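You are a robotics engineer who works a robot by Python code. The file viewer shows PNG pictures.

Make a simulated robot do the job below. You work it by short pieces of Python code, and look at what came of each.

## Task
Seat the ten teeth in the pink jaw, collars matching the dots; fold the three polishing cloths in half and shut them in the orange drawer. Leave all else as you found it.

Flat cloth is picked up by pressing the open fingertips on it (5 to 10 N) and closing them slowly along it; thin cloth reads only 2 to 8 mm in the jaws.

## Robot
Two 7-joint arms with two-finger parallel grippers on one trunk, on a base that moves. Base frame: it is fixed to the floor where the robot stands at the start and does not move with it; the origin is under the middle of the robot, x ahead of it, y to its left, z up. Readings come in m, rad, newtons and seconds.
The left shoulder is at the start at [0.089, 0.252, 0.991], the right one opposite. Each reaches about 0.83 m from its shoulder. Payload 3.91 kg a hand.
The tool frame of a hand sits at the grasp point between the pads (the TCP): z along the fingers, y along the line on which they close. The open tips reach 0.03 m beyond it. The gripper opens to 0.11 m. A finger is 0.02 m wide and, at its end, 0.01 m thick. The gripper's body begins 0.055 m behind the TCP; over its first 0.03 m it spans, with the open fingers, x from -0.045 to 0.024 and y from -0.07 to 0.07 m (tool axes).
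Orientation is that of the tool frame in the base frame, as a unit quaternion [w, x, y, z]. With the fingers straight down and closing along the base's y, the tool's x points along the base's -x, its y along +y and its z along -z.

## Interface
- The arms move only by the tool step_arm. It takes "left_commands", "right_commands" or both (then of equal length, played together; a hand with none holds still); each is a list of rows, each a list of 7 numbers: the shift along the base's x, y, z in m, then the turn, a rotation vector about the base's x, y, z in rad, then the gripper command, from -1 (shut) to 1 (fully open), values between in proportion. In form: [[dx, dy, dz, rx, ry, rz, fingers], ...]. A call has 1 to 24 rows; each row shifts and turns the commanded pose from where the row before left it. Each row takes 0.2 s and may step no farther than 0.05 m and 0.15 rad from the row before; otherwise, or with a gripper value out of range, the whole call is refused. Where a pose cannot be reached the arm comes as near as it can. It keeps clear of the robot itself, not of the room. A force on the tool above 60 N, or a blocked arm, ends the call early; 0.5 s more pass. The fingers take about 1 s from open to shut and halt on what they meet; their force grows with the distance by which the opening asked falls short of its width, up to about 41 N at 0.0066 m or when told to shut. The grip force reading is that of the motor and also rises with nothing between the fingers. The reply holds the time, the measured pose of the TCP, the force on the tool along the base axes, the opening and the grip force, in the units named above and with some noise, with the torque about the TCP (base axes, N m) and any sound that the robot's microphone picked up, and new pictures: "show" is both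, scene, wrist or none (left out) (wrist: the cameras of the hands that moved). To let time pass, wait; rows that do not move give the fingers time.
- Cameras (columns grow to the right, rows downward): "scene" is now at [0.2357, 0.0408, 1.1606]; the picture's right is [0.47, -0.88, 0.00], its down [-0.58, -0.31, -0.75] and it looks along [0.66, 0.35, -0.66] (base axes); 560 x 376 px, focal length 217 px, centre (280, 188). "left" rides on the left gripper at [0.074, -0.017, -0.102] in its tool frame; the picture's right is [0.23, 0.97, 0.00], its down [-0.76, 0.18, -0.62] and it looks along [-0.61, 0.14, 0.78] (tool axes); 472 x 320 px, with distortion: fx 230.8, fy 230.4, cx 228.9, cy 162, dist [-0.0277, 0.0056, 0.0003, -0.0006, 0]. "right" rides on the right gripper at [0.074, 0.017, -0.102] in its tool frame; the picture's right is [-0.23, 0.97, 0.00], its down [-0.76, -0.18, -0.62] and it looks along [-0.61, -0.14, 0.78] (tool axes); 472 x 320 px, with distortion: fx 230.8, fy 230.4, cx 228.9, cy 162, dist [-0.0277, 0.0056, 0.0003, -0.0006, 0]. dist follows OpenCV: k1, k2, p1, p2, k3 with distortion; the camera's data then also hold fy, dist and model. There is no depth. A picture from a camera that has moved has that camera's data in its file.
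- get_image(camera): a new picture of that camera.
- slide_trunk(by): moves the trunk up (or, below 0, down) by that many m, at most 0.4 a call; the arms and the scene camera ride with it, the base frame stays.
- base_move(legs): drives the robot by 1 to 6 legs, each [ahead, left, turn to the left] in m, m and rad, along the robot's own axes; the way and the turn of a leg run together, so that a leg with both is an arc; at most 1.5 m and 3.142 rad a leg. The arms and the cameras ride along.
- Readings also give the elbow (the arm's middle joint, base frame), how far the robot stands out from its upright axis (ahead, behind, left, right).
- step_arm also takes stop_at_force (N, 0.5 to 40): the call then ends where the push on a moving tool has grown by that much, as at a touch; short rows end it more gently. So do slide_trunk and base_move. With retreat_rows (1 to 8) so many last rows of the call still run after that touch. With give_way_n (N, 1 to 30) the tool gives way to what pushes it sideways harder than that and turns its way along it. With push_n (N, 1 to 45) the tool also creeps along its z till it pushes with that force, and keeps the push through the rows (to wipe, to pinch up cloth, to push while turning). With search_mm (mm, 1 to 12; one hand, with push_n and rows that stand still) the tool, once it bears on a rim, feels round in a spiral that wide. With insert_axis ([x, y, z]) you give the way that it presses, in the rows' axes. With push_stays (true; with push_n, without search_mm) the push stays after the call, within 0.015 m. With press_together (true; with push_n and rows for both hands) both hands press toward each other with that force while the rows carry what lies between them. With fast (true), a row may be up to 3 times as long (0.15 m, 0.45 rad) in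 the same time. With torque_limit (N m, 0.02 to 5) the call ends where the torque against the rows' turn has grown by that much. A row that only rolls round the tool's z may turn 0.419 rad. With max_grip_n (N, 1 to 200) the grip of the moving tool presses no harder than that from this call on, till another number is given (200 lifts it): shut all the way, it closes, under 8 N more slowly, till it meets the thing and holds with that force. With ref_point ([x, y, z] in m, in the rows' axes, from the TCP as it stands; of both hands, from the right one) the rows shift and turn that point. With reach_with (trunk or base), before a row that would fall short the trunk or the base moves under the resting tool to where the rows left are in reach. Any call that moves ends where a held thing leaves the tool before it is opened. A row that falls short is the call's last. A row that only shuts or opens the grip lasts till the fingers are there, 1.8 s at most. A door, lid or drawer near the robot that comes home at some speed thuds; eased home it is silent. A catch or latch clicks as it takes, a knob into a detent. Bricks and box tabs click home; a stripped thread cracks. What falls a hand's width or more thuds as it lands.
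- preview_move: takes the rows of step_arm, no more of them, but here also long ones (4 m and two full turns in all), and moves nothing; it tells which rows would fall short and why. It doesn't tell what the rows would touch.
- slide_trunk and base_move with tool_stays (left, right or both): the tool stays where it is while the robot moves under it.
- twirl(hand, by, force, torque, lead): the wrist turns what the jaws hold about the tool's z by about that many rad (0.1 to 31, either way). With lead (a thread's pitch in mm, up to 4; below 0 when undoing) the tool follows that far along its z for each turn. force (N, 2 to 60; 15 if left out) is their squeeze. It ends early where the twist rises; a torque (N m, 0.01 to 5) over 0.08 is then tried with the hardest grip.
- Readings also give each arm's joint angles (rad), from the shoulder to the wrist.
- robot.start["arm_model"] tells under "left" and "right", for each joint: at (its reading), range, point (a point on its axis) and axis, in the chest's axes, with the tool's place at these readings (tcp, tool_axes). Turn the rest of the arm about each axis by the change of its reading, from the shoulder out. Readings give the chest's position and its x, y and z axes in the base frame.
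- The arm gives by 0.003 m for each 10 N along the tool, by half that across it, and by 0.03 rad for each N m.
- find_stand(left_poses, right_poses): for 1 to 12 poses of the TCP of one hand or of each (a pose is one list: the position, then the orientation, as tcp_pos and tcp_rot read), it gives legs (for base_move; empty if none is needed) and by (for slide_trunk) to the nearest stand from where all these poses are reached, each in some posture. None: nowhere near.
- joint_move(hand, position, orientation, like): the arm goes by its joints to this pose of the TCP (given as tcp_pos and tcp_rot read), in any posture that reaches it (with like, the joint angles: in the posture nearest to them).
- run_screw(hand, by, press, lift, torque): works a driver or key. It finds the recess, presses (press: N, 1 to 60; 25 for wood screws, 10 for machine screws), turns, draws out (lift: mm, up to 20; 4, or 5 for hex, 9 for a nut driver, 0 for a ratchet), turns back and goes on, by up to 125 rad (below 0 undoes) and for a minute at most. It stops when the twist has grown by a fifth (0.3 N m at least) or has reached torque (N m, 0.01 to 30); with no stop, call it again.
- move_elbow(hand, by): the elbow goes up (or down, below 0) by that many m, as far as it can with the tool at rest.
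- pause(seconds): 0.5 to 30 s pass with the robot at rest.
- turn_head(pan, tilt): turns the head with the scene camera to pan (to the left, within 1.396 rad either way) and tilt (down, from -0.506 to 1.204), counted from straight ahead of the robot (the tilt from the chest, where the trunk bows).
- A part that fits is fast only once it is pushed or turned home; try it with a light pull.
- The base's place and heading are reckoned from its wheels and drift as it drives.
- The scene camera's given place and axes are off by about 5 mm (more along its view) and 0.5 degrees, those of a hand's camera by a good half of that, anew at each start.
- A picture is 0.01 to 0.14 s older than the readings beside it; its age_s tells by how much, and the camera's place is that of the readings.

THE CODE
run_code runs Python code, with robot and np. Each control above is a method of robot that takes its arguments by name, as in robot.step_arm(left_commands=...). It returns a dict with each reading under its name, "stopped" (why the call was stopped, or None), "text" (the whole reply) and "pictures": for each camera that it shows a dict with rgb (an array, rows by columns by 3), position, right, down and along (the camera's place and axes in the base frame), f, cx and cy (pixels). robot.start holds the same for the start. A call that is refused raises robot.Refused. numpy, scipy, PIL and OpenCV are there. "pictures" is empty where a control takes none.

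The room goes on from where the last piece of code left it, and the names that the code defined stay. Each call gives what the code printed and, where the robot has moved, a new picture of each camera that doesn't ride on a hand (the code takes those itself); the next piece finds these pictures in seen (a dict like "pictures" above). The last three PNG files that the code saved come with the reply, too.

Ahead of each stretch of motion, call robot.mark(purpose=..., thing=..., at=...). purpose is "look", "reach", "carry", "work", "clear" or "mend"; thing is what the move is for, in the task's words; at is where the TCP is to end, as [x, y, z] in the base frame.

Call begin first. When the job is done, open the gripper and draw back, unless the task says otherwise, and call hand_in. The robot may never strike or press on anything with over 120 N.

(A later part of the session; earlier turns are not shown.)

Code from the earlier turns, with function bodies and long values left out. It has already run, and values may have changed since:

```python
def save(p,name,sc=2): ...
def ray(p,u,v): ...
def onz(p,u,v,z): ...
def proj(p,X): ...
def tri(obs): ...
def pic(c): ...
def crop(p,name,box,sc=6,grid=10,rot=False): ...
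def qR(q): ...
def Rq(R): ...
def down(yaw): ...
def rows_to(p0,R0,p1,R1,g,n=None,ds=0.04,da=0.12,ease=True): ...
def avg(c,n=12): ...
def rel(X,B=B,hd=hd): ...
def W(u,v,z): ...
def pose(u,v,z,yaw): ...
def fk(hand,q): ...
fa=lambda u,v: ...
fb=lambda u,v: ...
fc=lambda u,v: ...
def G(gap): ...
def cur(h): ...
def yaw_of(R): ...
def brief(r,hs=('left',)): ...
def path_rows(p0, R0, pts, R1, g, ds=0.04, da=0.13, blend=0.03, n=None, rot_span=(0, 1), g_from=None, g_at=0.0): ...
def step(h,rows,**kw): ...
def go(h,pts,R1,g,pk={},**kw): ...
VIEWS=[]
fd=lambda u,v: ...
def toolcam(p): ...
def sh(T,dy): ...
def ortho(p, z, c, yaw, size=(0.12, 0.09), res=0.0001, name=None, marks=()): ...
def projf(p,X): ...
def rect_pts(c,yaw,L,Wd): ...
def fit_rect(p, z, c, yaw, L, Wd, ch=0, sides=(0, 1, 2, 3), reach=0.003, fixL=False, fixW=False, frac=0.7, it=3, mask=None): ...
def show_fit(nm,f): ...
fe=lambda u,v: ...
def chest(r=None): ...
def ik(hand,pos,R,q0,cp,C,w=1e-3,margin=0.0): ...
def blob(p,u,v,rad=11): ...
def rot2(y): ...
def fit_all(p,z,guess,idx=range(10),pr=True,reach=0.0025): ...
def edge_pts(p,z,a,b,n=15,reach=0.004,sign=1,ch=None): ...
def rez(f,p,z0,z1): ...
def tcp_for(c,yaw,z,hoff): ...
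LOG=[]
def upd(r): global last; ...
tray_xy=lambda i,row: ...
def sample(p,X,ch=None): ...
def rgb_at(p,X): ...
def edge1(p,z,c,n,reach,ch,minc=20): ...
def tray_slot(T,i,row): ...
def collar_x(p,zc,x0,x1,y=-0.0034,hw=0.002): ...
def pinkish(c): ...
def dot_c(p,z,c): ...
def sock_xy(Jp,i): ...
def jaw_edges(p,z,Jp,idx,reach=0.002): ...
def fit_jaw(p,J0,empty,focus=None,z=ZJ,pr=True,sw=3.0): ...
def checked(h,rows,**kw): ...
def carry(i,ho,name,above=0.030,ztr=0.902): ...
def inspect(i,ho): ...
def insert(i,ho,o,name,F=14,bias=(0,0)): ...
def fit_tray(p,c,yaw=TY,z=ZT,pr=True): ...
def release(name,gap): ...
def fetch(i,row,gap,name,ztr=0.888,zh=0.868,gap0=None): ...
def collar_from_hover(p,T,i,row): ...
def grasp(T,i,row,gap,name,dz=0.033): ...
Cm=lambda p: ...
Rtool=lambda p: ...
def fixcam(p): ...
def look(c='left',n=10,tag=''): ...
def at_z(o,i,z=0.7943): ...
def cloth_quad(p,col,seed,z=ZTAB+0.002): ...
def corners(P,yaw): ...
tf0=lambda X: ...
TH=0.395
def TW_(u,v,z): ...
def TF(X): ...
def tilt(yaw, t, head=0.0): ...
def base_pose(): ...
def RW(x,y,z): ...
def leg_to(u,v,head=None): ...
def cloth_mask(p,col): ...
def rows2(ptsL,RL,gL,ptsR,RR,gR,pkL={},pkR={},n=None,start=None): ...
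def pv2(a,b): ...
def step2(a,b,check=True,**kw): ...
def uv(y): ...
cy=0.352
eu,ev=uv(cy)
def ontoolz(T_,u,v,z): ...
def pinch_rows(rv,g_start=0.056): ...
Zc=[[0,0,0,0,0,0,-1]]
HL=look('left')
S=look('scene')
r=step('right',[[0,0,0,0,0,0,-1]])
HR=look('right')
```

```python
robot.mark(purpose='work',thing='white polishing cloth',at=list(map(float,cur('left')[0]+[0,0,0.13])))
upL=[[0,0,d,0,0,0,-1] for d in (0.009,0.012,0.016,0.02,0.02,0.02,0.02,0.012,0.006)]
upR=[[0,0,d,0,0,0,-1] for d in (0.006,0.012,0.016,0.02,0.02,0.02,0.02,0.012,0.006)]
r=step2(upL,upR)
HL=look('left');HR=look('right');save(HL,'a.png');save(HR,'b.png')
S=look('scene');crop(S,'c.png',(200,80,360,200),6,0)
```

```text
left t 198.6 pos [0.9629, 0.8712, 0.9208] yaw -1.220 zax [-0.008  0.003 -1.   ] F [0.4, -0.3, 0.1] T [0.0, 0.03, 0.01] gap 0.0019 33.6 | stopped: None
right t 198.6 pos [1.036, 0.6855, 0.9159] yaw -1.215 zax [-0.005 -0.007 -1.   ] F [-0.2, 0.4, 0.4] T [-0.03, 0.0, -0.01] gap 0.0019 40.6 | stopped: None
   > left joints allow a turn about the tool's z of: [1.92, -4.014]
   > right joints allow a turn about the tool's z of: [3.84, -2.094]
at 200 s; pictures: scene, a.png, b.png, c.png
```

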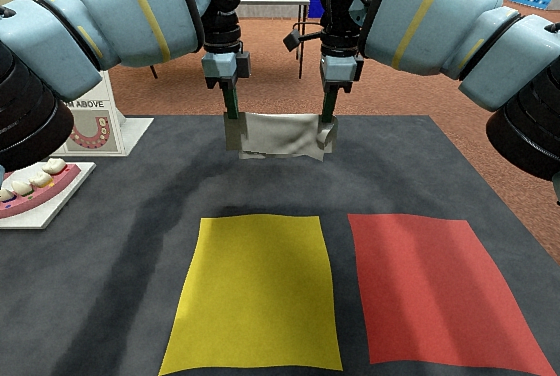

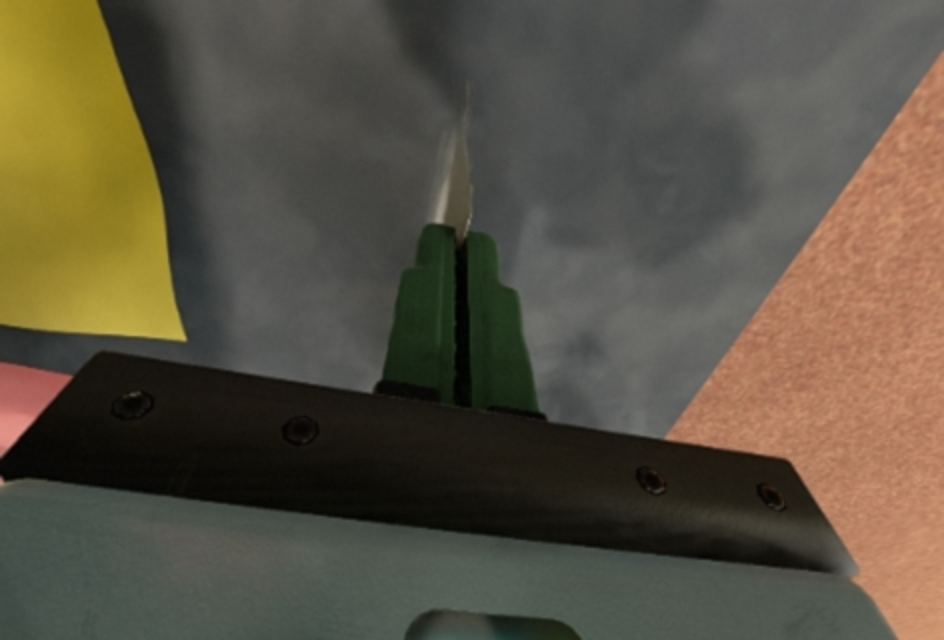

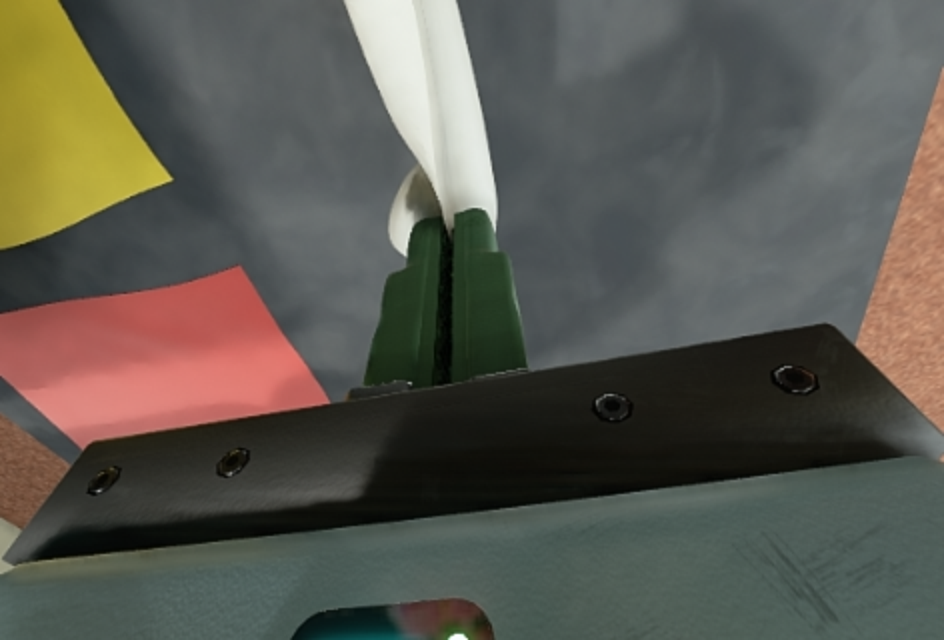

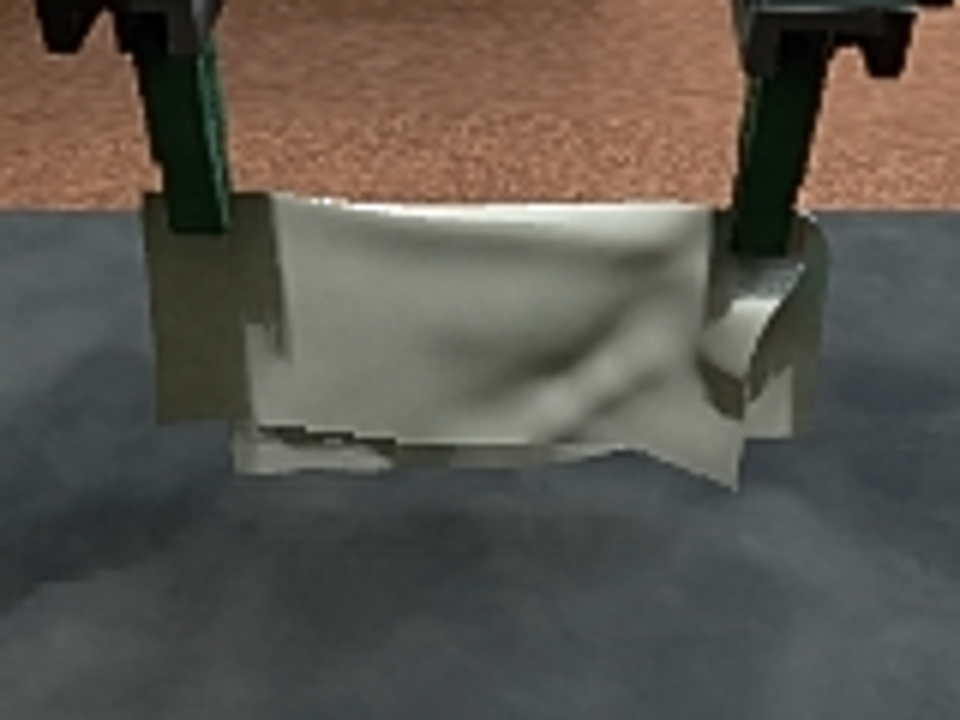

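```python
S=look('scene',20);q=dict(S);q['rgb']=np.clip((S['f32']-30)*2.2,0,255).astype(np.uint8);crop(q,'c.png',(210,100,350,175),8,10)
def onplane(p,u,v,P0,n):
    o,d=ray(p,u,v);return o+d*((P0-o)@n)/(d@n)
pl=cur('left')[0];pr=cur('right')[0]
for u,v in((195,235),(157,425),(240,475),(440,468),(738,492),(790,438),(765,253),(145,195)):
    X=onplane(S,200+u/6-.5,80+v/6-.5,pl+0.005*eu,eu);print((u,v),'v %.3f z %.3f'%((X-pl)@ev,X[2]))
```

```text
(195, 235) v 0.007 z 0.888
(157, 425) v 0.039 z 0.796
(240, 475) v 0.007 z 0.769
(440, 468) v -0.082 z 0.777
(738, 492) v -0.214 z 0.769
(790, 438) v -0.231 z 0.800
(765, 253) v -0.206 z 0.887
(145, 195) v 0.023 z 0.904
at 200 s; pictures: c.png
```

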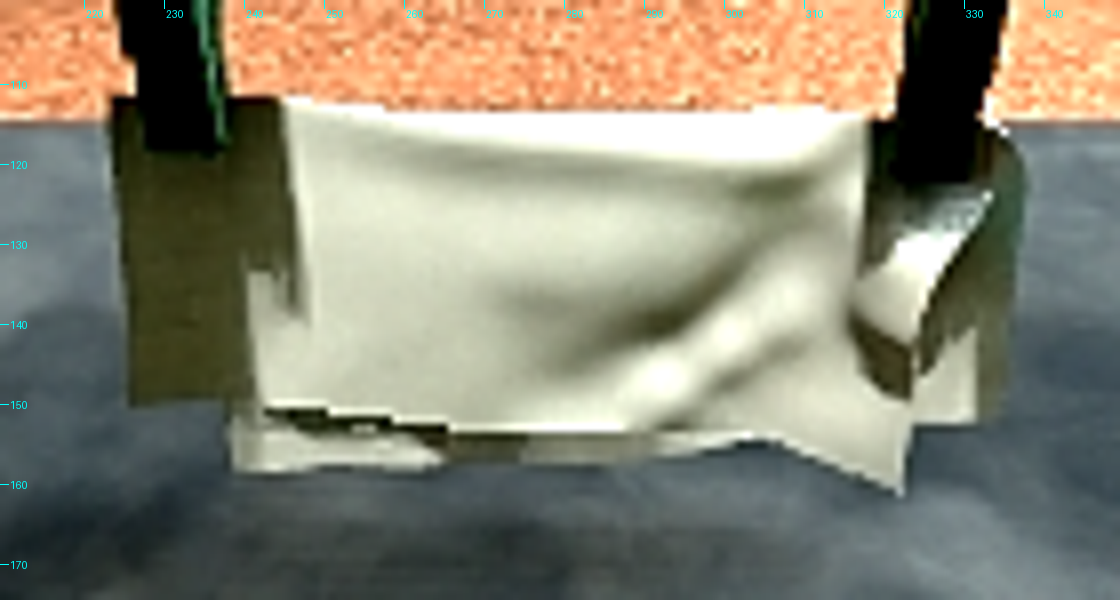

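```python
hv=[p for p in VIEWS if p['tcp'] is not None][-12:]
for p in hv: print(p['tag'],p['tcp'][0])
def rel_c(p,pts):
    t=p['tcp'][0];return [(round(float((onz(p,u/2-.25,v/2-.25,0.762)-t)@eu*1000),1),round(float((onz(p,u/2-.25,v/2-.25,0.762)-t)@ev*1000),1)) for u,v in pts]
Ls=[p for p in hv if p['tcp'][0][1]>0.8 and p['tcp'][0][2]<0.8];Rs=[p for p in hv if p['tcp'][0][1]<0.75 and p['tcp'][0][2]<0.8]
print('L before',rel_c(Ls[0],[(10,76),(829,269)]),'after',rel_c(Ls[1],[(124,78),(788,276)]))
print('R before',rel_c(Rs[0],[(149,353),(857,222)]),'after',rel_c(Rs[1],[(171,338),(763,257)]),'again',rel_c(Rs[-1],[(245,318),(711,281)]))
_=ortho(Ls[1],0.762,Ls[1]['tcp'][0],cy,(0.14,0.26),0.0003,'a.png')
_=ortho(Rs[1],0.762,Rs[1]['tcp'][0],cy,(0.14,0.26),0.0003,'b.png')
crop(Ls[1],'c.png',(180,70,290,150),9,10)
```

```text
jawdone [0.5752 1.2553 0.9146]
wL [0.9627 0.8693 0.8592]
wR [1.0317 0.6816 0.86  ]
 [0.9631 0.8714 0.7902]
 [1.0358 0.6849 0.7887]
 [0.9623 0.8705 0.79  ]
 [1.0353 0.6858 0.7885]
 [0.9623 0.8705 0.79  ]
 [1.0353 0.6858 0.7885]
 [1.0357 0.6869 0.789 ]
 [0.9631 0.8714 0.9205]
 [1.036  0.6855 0.9159]
L before [(-125.9, 25.8), (120.9, 23.8)] after [(-97.6, 31.7), (107.7, 18.3)]
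R before [(-123.9, -12.3), (123.4, -14.0)] after [(-111.5, -8.2), (96.0, -20.6)] again [(-80.4, -6.4), (80.5, -26.6)]
at 200 s; pictures: a.png, b.png, c.png
```

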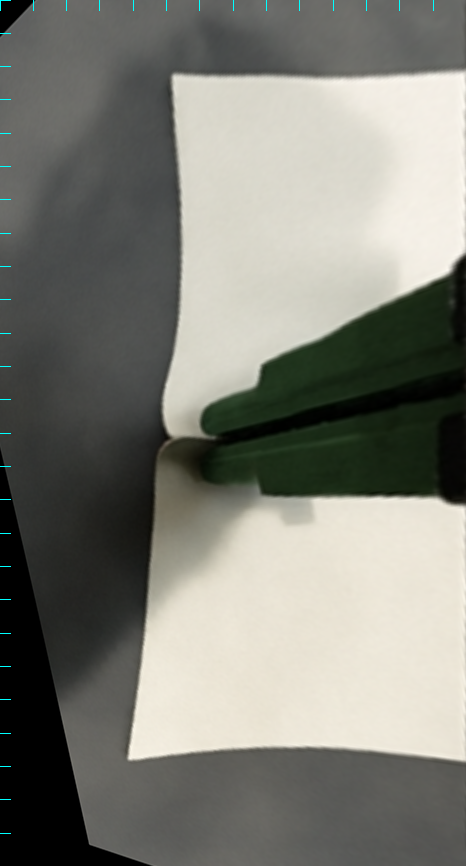

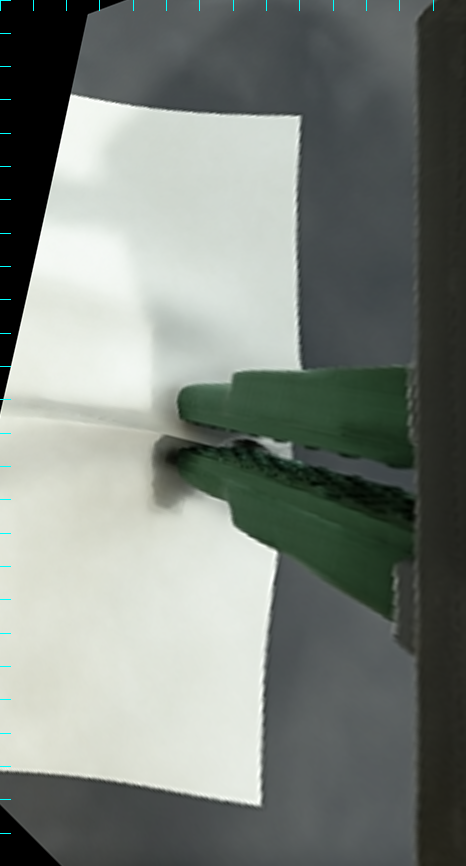

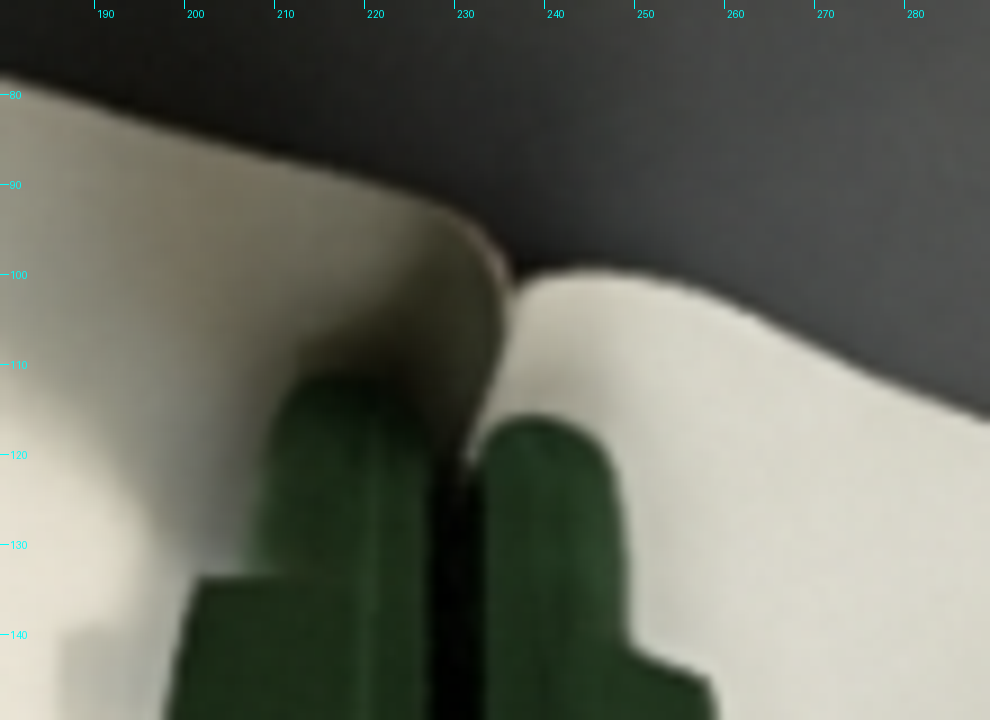

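```python
robot.mark(purpose='carry',thing='white polishing cloth',at=list(TW_(0.06,0.9,0.8)))
(pl,Rl),(pr,Rr)=cur('left'),cur('right')
cen=(pl+pr)/2;sep=np.linalg.norm((pl-pr)[:2]);print(TF(cen),sep)
THt=0.403;eu,ev=uv(THt)
c2=cen-0.04*eu;c2[2]=0
a,b=rows2(c2+sep/2*ev+[0,0,0.94],down(THt-np.pi/2),-1,c2-sep/2*ev+[0,0,0.9385],down(THt-np.pi/2),-1,n=4)
r=step2(a,b)
cen=(cur('left')[0]+cur('right')[0])/2;bt=TF(base_pose()[0]);ct=TF(cen)
leg=leg_to(bt[0]+0.205-ct[0],bt[1]+0.80-ct[1],base_pose()[1]);print(leg)
r=upd(robot.base_move(legs=[leg]));brief(r,('left','right'))
print(TF(cur('left')[0]),TF(cur('right')[0]),base_pose())
S=look('scene');save(S,'a.png')
```

```text
[0.4709 0.4747 0.9183] 0.19956978729256591
left t 202.2 pos [0.9239, 0.8549, 0.94] yaw -1.172 zax [ 0.002  0.003 -1.   ] F [0.3, 0.0, 0.1] T [-0.01, 0.03, 0.0] gap 0.0019 33.9 | stopped: None
right t 202.2 pos [1.0019, 0.6706, 0.9393] yaw -1.172 zax [-0.002  0.001 -1.   ] F [-0.1, 0.0, -0.1] T [0.02, 0.01, -0.02] gap 0.0019 40.7 | stopped: None
   > left joints allow a turn about the tool's z of: [2.269, -3.84]
   > right joints allow a turn about the tool's z of: [3.665, -2.269]
[-0.2240531012580677, 0.3270689036127696, 0.0]
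left t 206.0 pos [0.5987, 1.0623, 0.9396] yaw -1.179 zax [ 0.002  0.003 -1.   ] F [-0.2, -0.2, 0.1] T [0.01, -0.03, 0.0] gap 0.0019 33.0 | stopped: None
right t 206.0 pos [0.6754, 0.8777, 0.9396] yaw -1.179 zax [-0.002  0.001 -1.   ] F [0.1, -0.2, 0.3] T [0.04, 0.03, -0.01] gap 0.0019 40.8 | stopped: None
[0.2103 0.891  0.9396] [0.21   0.6911 0.9396] (array([0.051 , 0.7221]), np.float64(0.39346806390339434))
at 207 s; pictures: scene, a.png
```

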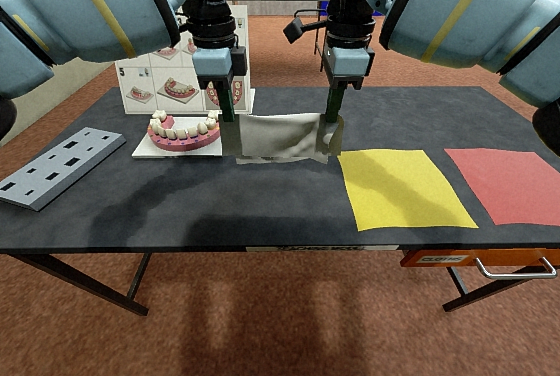

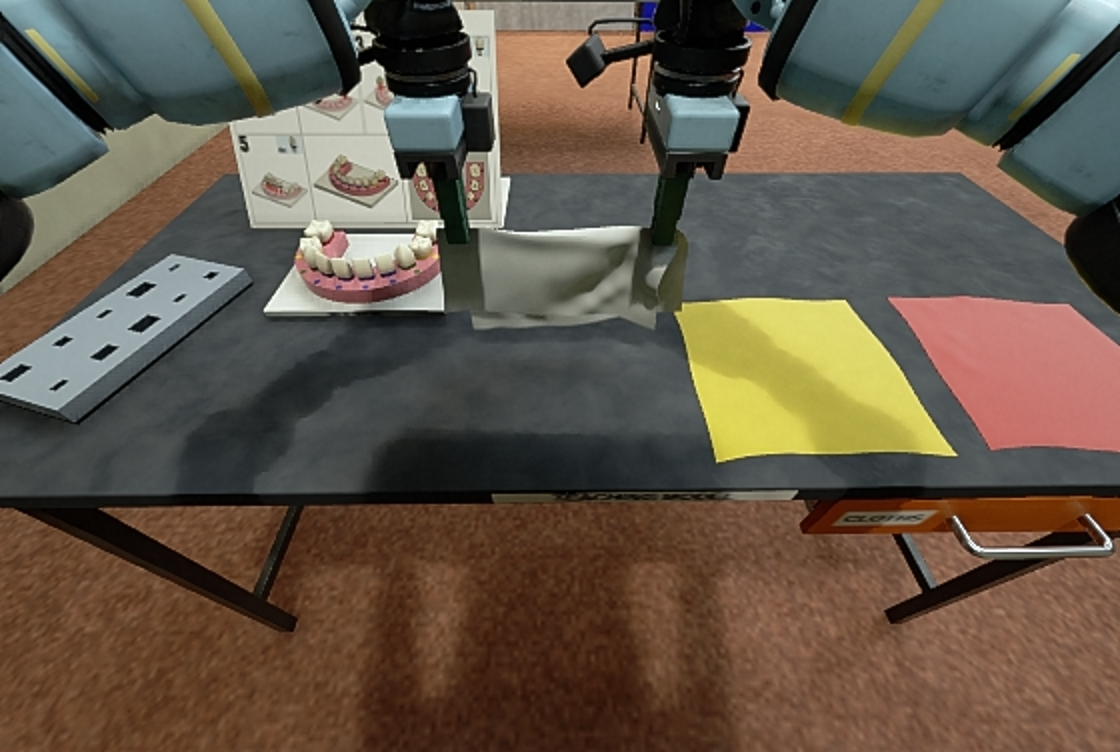

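```python
print('edge',TF(onz(S,10,247,0.76)),TF(onz(S,550,243,0.76)),'yellow',[TF(x).round(3) for x in corners(cloth_quad(S,'yellow',(410,190)),TH)])
HEAD=0.393;eu,ev=uv(HEAD)
def Rh(t): return tilt(HEAD-np.pi/2,t,HEAD)
def tip(h):
    p,R=cur(h);return p+R.apply([0,0,0.03])
def tip_rows(h,keys,n,g=-1):
    # keys: (fingertip position, lean); smooth curve through them
    from scipy.interpolate import PchipInterpolator
    p0,R0=cur(h);t0=float(np.arcsin(np.clip(R0.apply([0,0,1])@eu,-1,1)))
    K=np.array([np.r_[tip(h),t0]]+[np.r_[p,t] for p,t in keys])
    s=np.r_[0,np.cumsum(np.linalg.norm(np.diff(K*[1,1,1,0.05],axis=0),axis=1))];f=PchipInterpolator(s,K)
    w=np.ones(n)
    if n>3: w[0]=.5;w[-1]=.5
    X=f(np.r_[0,np.cumsum(w)]/w.sum()*s[-1]);rows=[];pp,RR=p0,R0
    for x in X[1:]:
        R=Rh(x[3]);p=x[:3]-R.apply([0,0,0.03]);rows.append([*map(float,p-pp),*map(float,(R*RR.inv()).as_rotvec()),g]);pp,RR=p,R
    return rows
ZS={'left':0.7602,'right':0.7587}
def lay(prof,n,zs,dv=0.0):
    out=[]
    for h in('left','right'):
        t=tip(h);out.append(tip_rows(h,[(np.r_[(t+du*eu+dv*ev)[:2],zs[h]+hh],tl) for du,hh,tl in prof],n))
    return out
a,b=lay([(0.005,0.125,0),(-0.03,0.085,0.1),(-0.08,0.042,0.38),(-0.13,0.015,0.6)],14,ZS,0.012)
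r=step2(a,b)
HL=look('left');HR=look('right');save(HL,'a.png');save(HR,'b.png')
S=look('scene');crop(S,'c.png',(190,140,370,260),6,0)
```

```text
edge [0.0083 1.3145 0.76  ] [0.0178 0.2569 0.76  ] yellow [array([0.297, 0.621]), array([0.306, 0.39 ]), array([0.049, 0.387]), array([0.044, 0.632])]
left t 210.3 pos [0.4583, 1.017, 0.8002] yaw -1.178 zax [ 0.518  0.215 -0.828] F [0.4, -0.4, 0.0] T [0.03, 0.08, 0.03] gap 0.0019 34.4 | stopped: None
right t 210.3 pos [0.5344, 0.8329, 0.7982] yaw -1.178 zax [ 0.523  0.218 -0.824] F [1.1, 0.1, -0.2] T [-0.03, 0.16, 0.04] gap 0.0019 40.6 | stopped: None
   > left joints allow a turn about the tool's z of: [3.665, -3.316]
   > right joints allow a turn about the tool's z of: [3.316, -3.665]
at 210 s; pictures: scene, a.png, b.png, c.png
```

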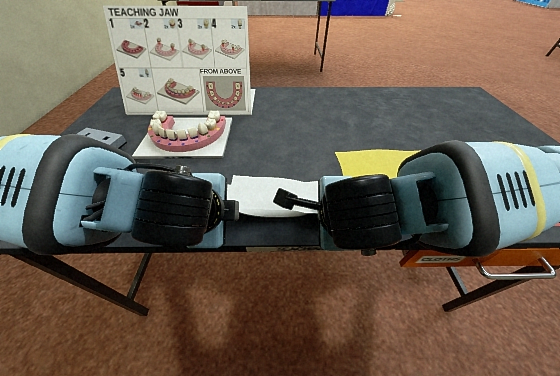

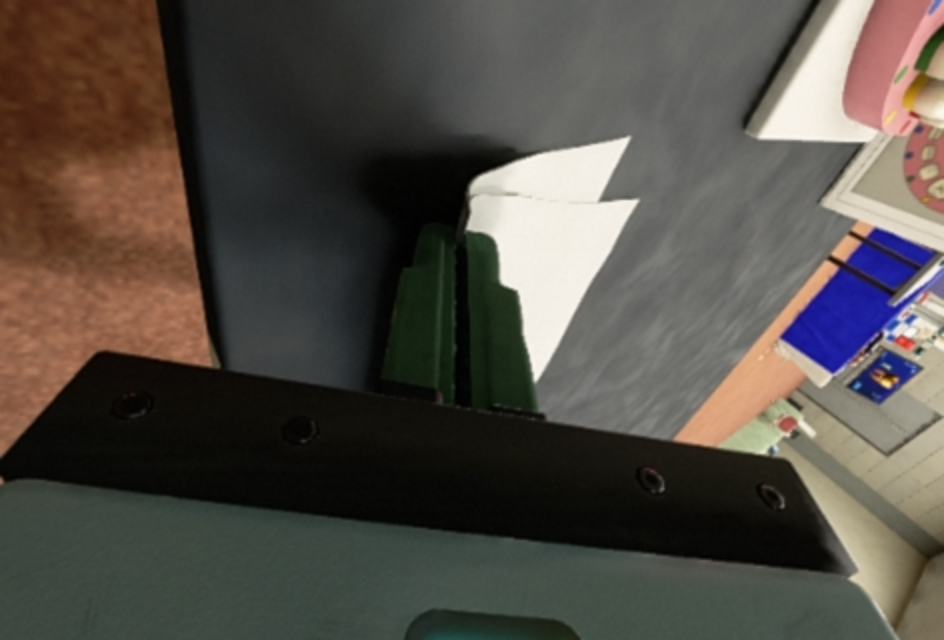

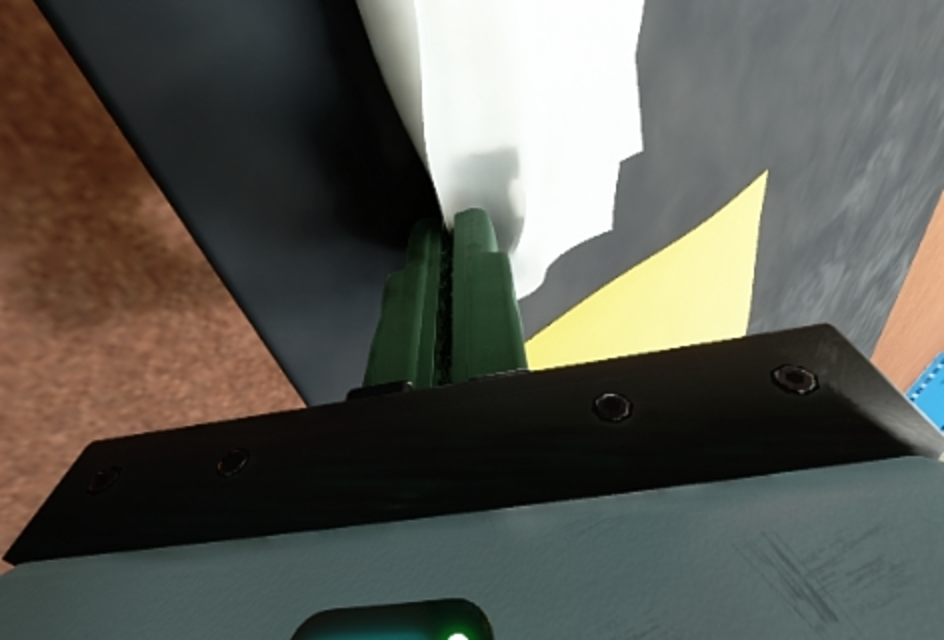

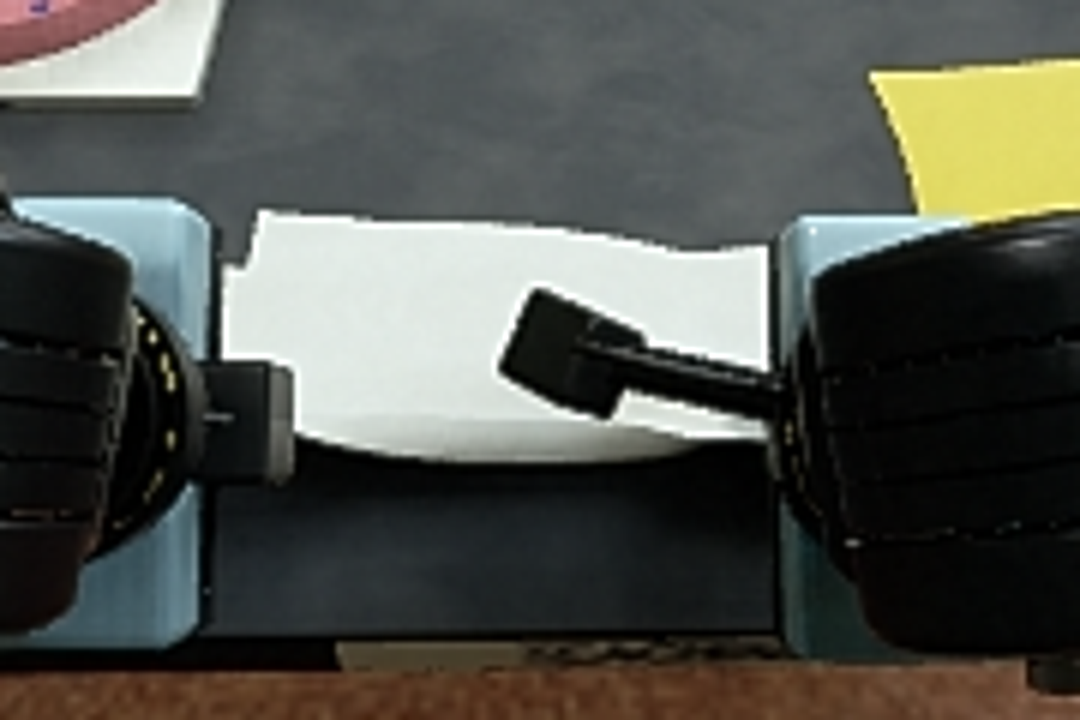

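```python
def let_go(name,gap=0.024,back=0.035,up=0.11,lean_end=0.0,fwd_end=0.0):
    robot.mark(purpose='clear',thing=name,at=list(map(float,cur('left')[0]+[0,0,up])))
    g=G(gap);r=step2([[0,0,0,0,0,0,g]],[[0,0,0,0,0,0,g]],check=False)
    out=[]
    for h in('left','right'):
        t=tip(h);z=cur(h)[1].apply([0,0,1]);l=float(np.arcsin(z@eu))
        k1=t-z*back;k2=k1+[0,0,up-0.03]+fwd_end*eu
        out.append(tip_rows(h,[(k1,l),(k1+[0,0,0.035]-0.008*eu,l*0.7),(k2,lean_end)],8,g))
    return step2(*out)
r=let_go('white polishing cloth')
HL=look('left');HR=look('right');save(HL,'a.png');save(HR,'b.png')
S=look('scene');crop(S,'c.png',(190,140,370,260),6,0)
```

```text
left t 211.0 pos [0.4585, 1.017, 0.8004] yaw -1.178 zax [ 0.518  0.215 -0.828] F [0.4, -0.4, 0.1] T [0.04, 0.06, 0.03] gap 0.0239 0.1 | stopped: None
right t 211.0 pos [0.5346, 0.8325, 0.7981] yaw -1.177 zax [ 0.523  0.219 -0.824] F [1.2, -0.3, 0.0] T [0.03, 0.15, 0.06] gap 0.0239 0.0 | stopped: None
   > left joints allow a turn about the tool's z of: [3.665, -3.316]
   > right joints allow a turn about the tool's z of: [3.316, -3.665]
Traceback (most recent call last):
  File "code85", line 11, in <module>
    r=let_go('white polishing cloth')
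  File "code85", line 10, in let_go
    return step2(*out)
  File "code72", line 15, in step2
    r=upd(robot.step_arm(left_commands=a[i:i+24],right_commands=b[i:i+24],**kw))
          ~~~~~~~~~~~~~~^^^^^^^^^^^^^^^^^^^^^^^^^^^^^^^^^^^^^^^^^^^^^^^^^^^^^^^
Refused: row 7 steps farther than a row can; nothing moved
at 211 s; pictures: scene
```

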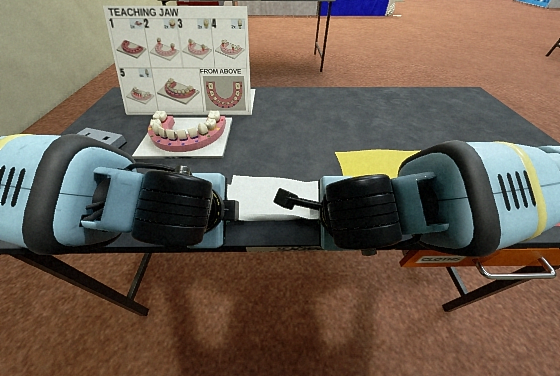

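```python
def fits(rows): return max(np.linalg.norm(x[:3]) for x in rows)<0.045 and max(np.linalg.norm(x[3:6]) for x in rows)<0.145
def draw_back(gap=0.024,back=0.035,up=0.11,lean_end=0.0,fwd_end=0.0):
    g=G(gap)
    for n in range(6,24):
        out=[]
        for h in('left','right'):
            t=tip(h);z=cur(h)[1].apply([0,0,1]);l=float(np.arcsin(z@eu))
            k1=t-z*back;k2=k1+[0,0,up-0.03]+fwd_end*eu
            out.append(tip_rows(h,[(k1,l),(k1+[0,0,0.035]-0.008*eu,l*0.7),(k2,lean_end)],n,g))
        if fits(out[0]) and fits(out[1]): break
    return step2(*out)
r=draw_back()
HL=look('left');HR=look('right');save(HL,'a.png');save(HR,'b.png')
S=look('scene');crop(S,'c.png',(190,140,370,260),6,0)
```

```text
left t 213.4 pos [0.4551, 1.0154, 0.9139] yaw -1.179 zax [ 0.008 -0.003 -1.   ] F [-0.3, 0.0, 0.2] T [0.0, -0.04, 0.0] gap 0.0239 0.1 | stopped: None
right t 213.4 pos [0.5316, 0.8317, 0.9128] yaw -1.175 zax [-0.002 -0.003 -1.   ] F [0.1, 0.0, 0.2] T [0.01, 0.03, 0.0] gap 0.0239 0.1 | stopped: None
   > left joints allow a turn about the tool's z of: [2.793, -3.316]
   > right joints allow a turn about the tool's z of: [3.316, -2.793]
at 213 s; pictures: scene, a.png, b.png, c.png
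```

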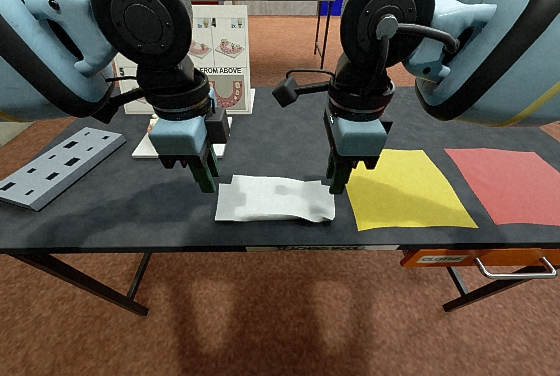

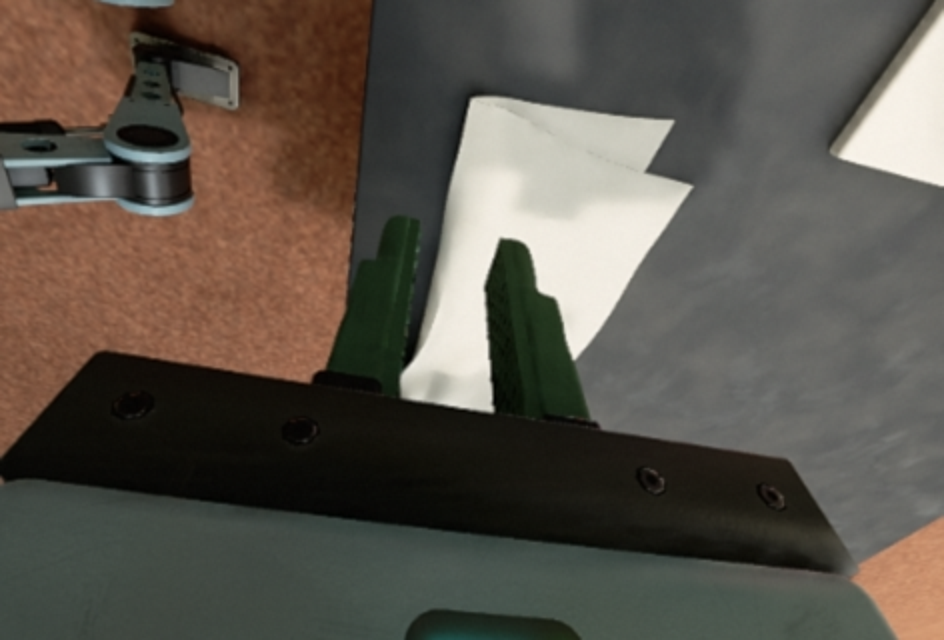

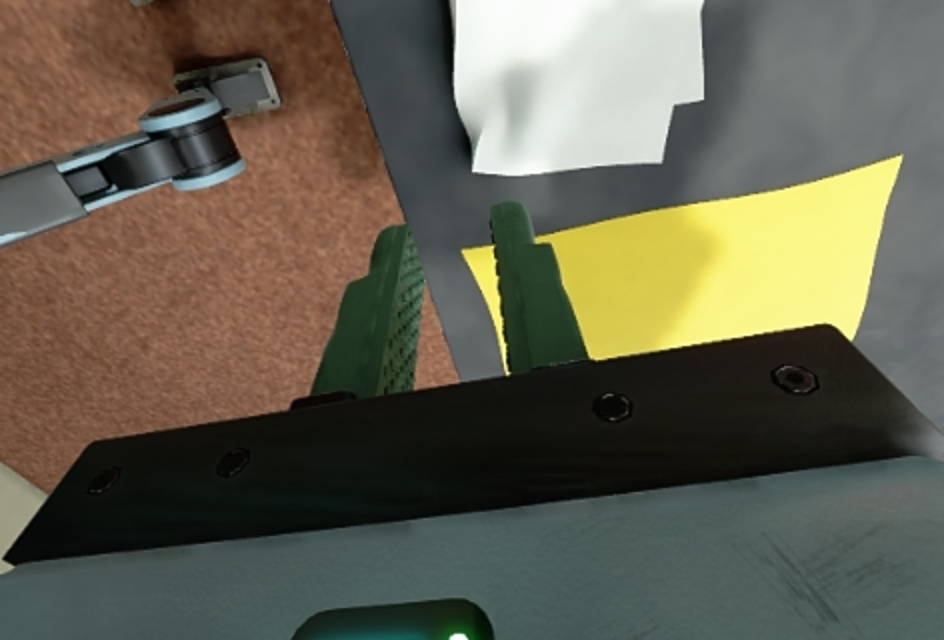

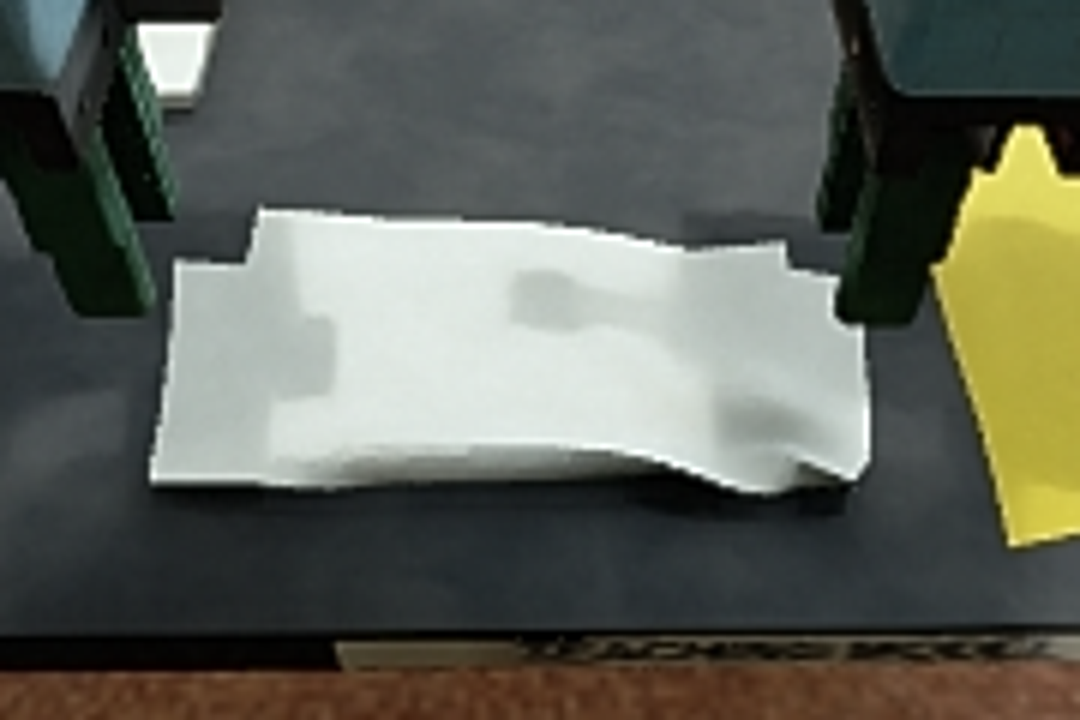

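```python
cW=TW_(0.12,0.80,0)
_=ortho(HL,0.762,cW,HEAD,(0.36,0.24),0.0003,'a.png');_=ortho(HR,0.762,cW,HEAD,(0.36,0.24),0.0003,'b.png')
print('L',[TF(onz(HL,u/2-.25,v/2-.25,0.762)).round(4) for u,v in((674,120),(693,185),(470,97))])
print('R',[TF(onz(HR,u/2-.25,v/2-.25,0.762)).round(4) for u,v in((704,100),(663,162),(471,171))])
q=dict(HR);q['rgb']=np.clip((HR['f32']-150)*2.6,0,255).astype(np.uint8);crop(q,'c.png',(215,0,365,100),7,10)
```

```text
L [array([0.1672, 0.9377, 0.762 ]), array([0.1958, 0.9079, 0.762 ]), array([0.0601, 0.9241, 0.762 ])]
R [array([0.1859, 0.6965, 0.762 ]), array([0.1665, 0.6681, 0.762 ]), array([0.0621, 0.6865, 0.762 ])]
at 213 s; pictures: a.png, b.png, c.png
```

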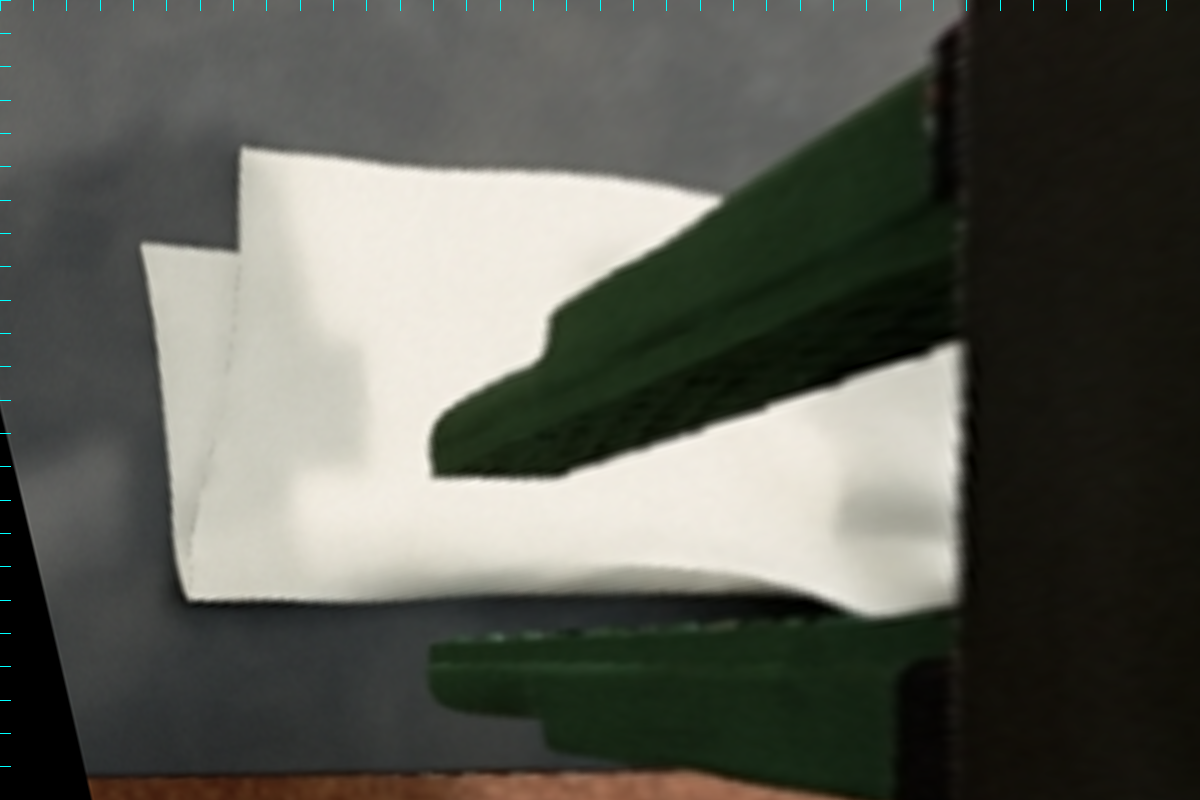

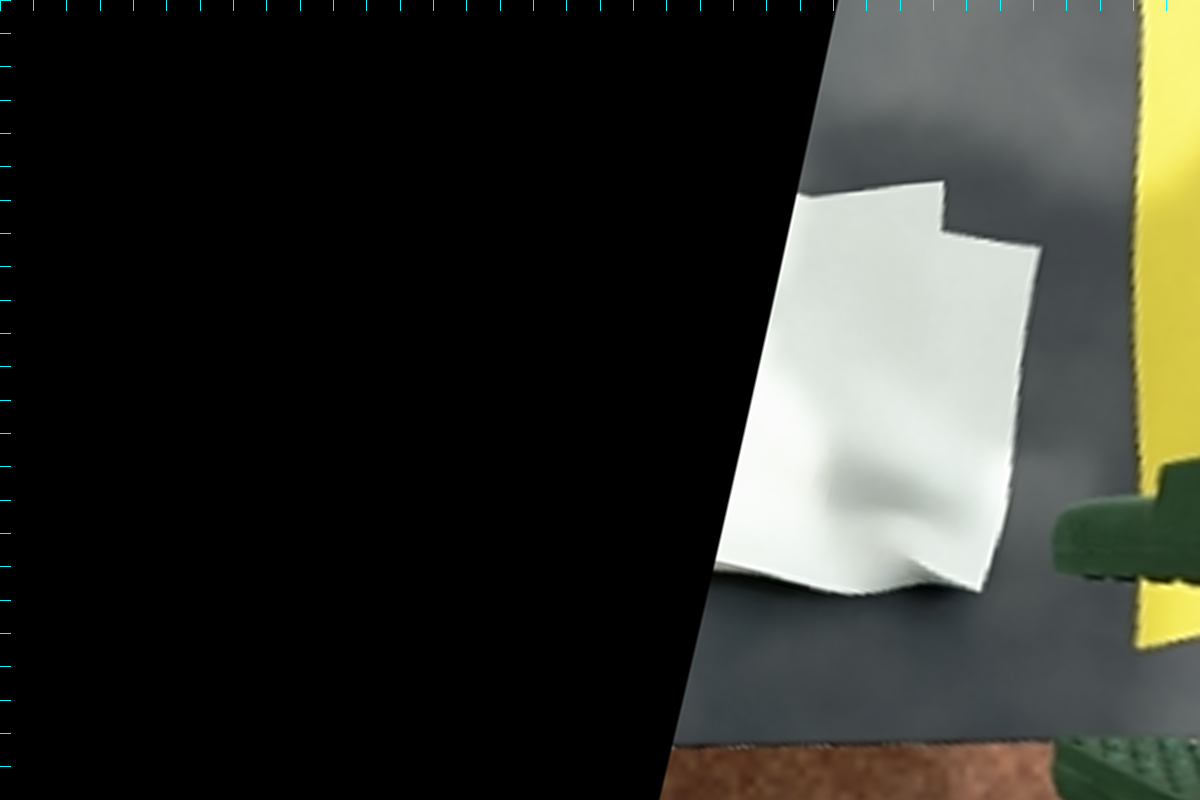

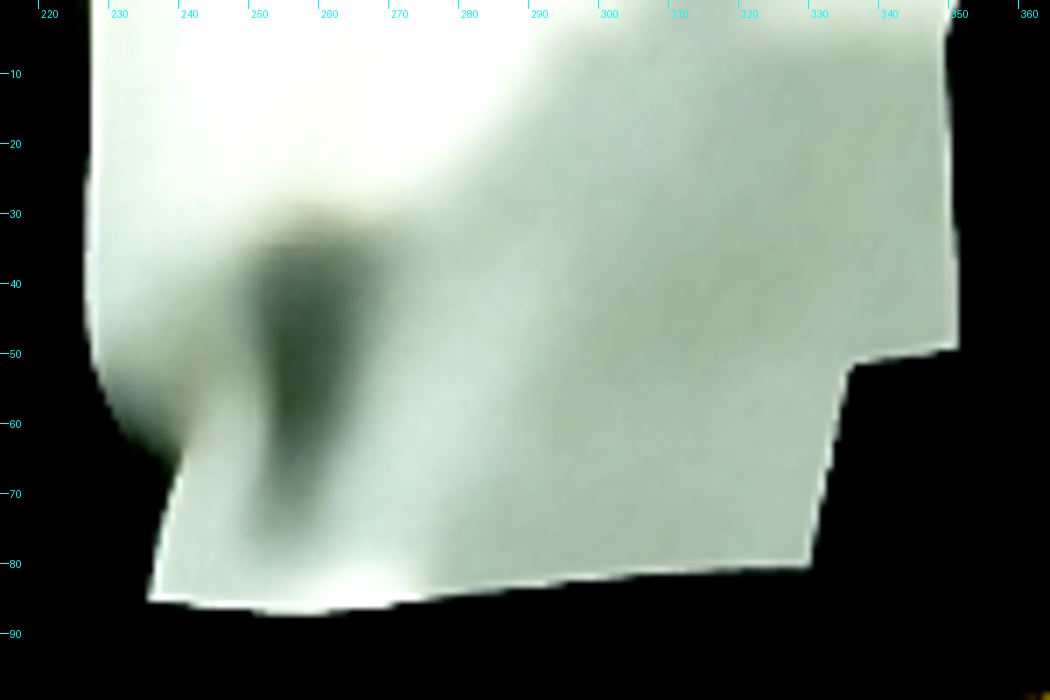

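```python
g0=G(0.056)
tL=TW_(0.188,0.879,0.845);tR=TW_(0.134,0.669,0.83)
robot.mark(purpose='mend',thing='white polishing cloth',at=list(tR[:2])+[0.79])
a,b=rows2(tL,down(HEAD),g0,tR,down(HEAD-np.pi/2),g0,pkL=dict(da=0.145))
print(len(a));r=step2(a,b)
HL=look('left');HR=look('right')
def fing(h,gap=0.056):
    p,R=cur(h);off={'left':np.array([-0.0008,-0.003,0]),'right':np.array([0.0056,0,0])}[h]
    return [np.array([p+R.apply(off+[x,s*y,0.03]) for x,y in((.01,gap/2),(-.01,gap/2),(-.01,gap/2+.01),(.01,gap/2+.01))]) for s in(1,-1)]
_=ortho(HL,0.762,tL,HEAD,(0.2,0.2),0.00025,'a.png',marks=fing('left'));_=ortho(HR,0.762,tR,HEAD,(0.2,0.2),0.00025,'b.png',marks=fing('right'))
```

```text
13
left t 216.3 pos [0.5836, 1.0428, 0.8444] yaw 0.390 zax [-0.005 -0.003 -1.   ] F [0.0, 0.0, 0.0] T [0.01, 0.0, -0.01] gap 0.0559 0.0 | stopped: None
right t 216.3 pos [0.6144, 0.8285, 0.8285] yaw -1.181 zax [ 0.003 -0.002 -1.   ] F [-0.1, -0.1, 0.3] T [0.01, -0.02, 0.0] gap 0.0559 0.0 | stopped: None
   > left joints allow a turn about the tool's z of: [3.84, -2.094]
   > right joints allow a turn about the tool's z of: [3.316, -2.443]
at 216 s; pictures: scene, a.png, b.png
```

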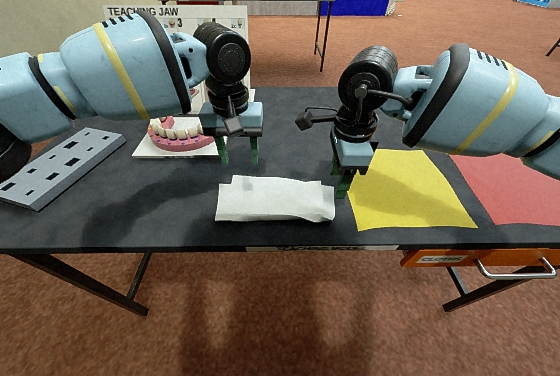

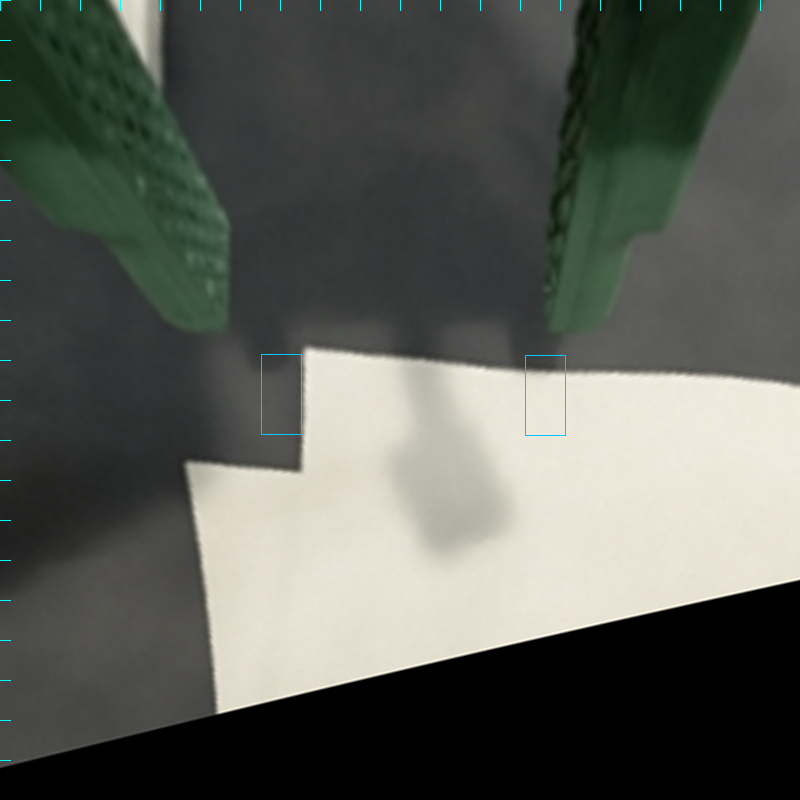

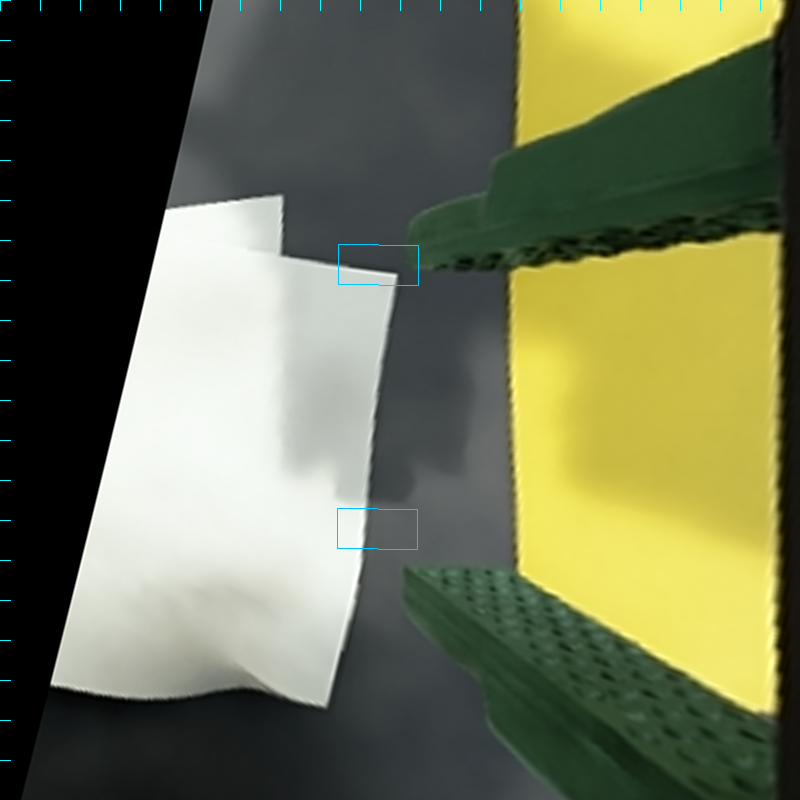

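```python
def close_rows(steps=(0.046,0.036,0.026,0.016),shift=np.zeros(3),g_start=0.056):
    rows=[];gp_=g_start
    for g in list(steps)+[0.002]:
        d=np.array(shift)*(gp_-g)/(g_start-0.002);gp_=g
        rows.append([*map(float,d),0,0,0,G(g) if g>0.01 else -1])
    return rows+[[0,0,0,0,0,0,-1]]
pr,Rr=cur('right');t=pr-0.002*eu+0.004*ev;t[2]=0.797
r=step('right',path_rows(pr,Rr,[t],Rr,g0,n=3))
r=step('right',[[0,0,0,0,0,0,g0]]*5+close_rows(),push_n=7)
HR=look('right');save(HR,'b.png');S=look('scene');crop(S,'c.png',(190,140,370,260),6,0)
```

```text
right t 217.3 pos [0.6102, 0.8319, 0.7969] yaw -1.181 zax [ 0.003 -0.002 -1.   ] F [0.1, 0.1, 0.3] T [-0.01, 0.01, 0.0] gap 0.0559 0.0 | stopped: None
   > right joints allow a turn about the tool's z of: [3.491, -2.443]
right t 220.9 pos [0.6109, 0.8318, 0.7894] yaw -1.177 zax [ 0.001  0.002 -1.   ] F [-1.2, 0.7, 5.8] T [0.08, -0.02, 0.02] gap 0.0019 40.8 | stopped: None
   > right joints allow a turn about the tool's z of: [3.491, -2.443]
at 221 s; pictures: scene, b.png, c.png
```

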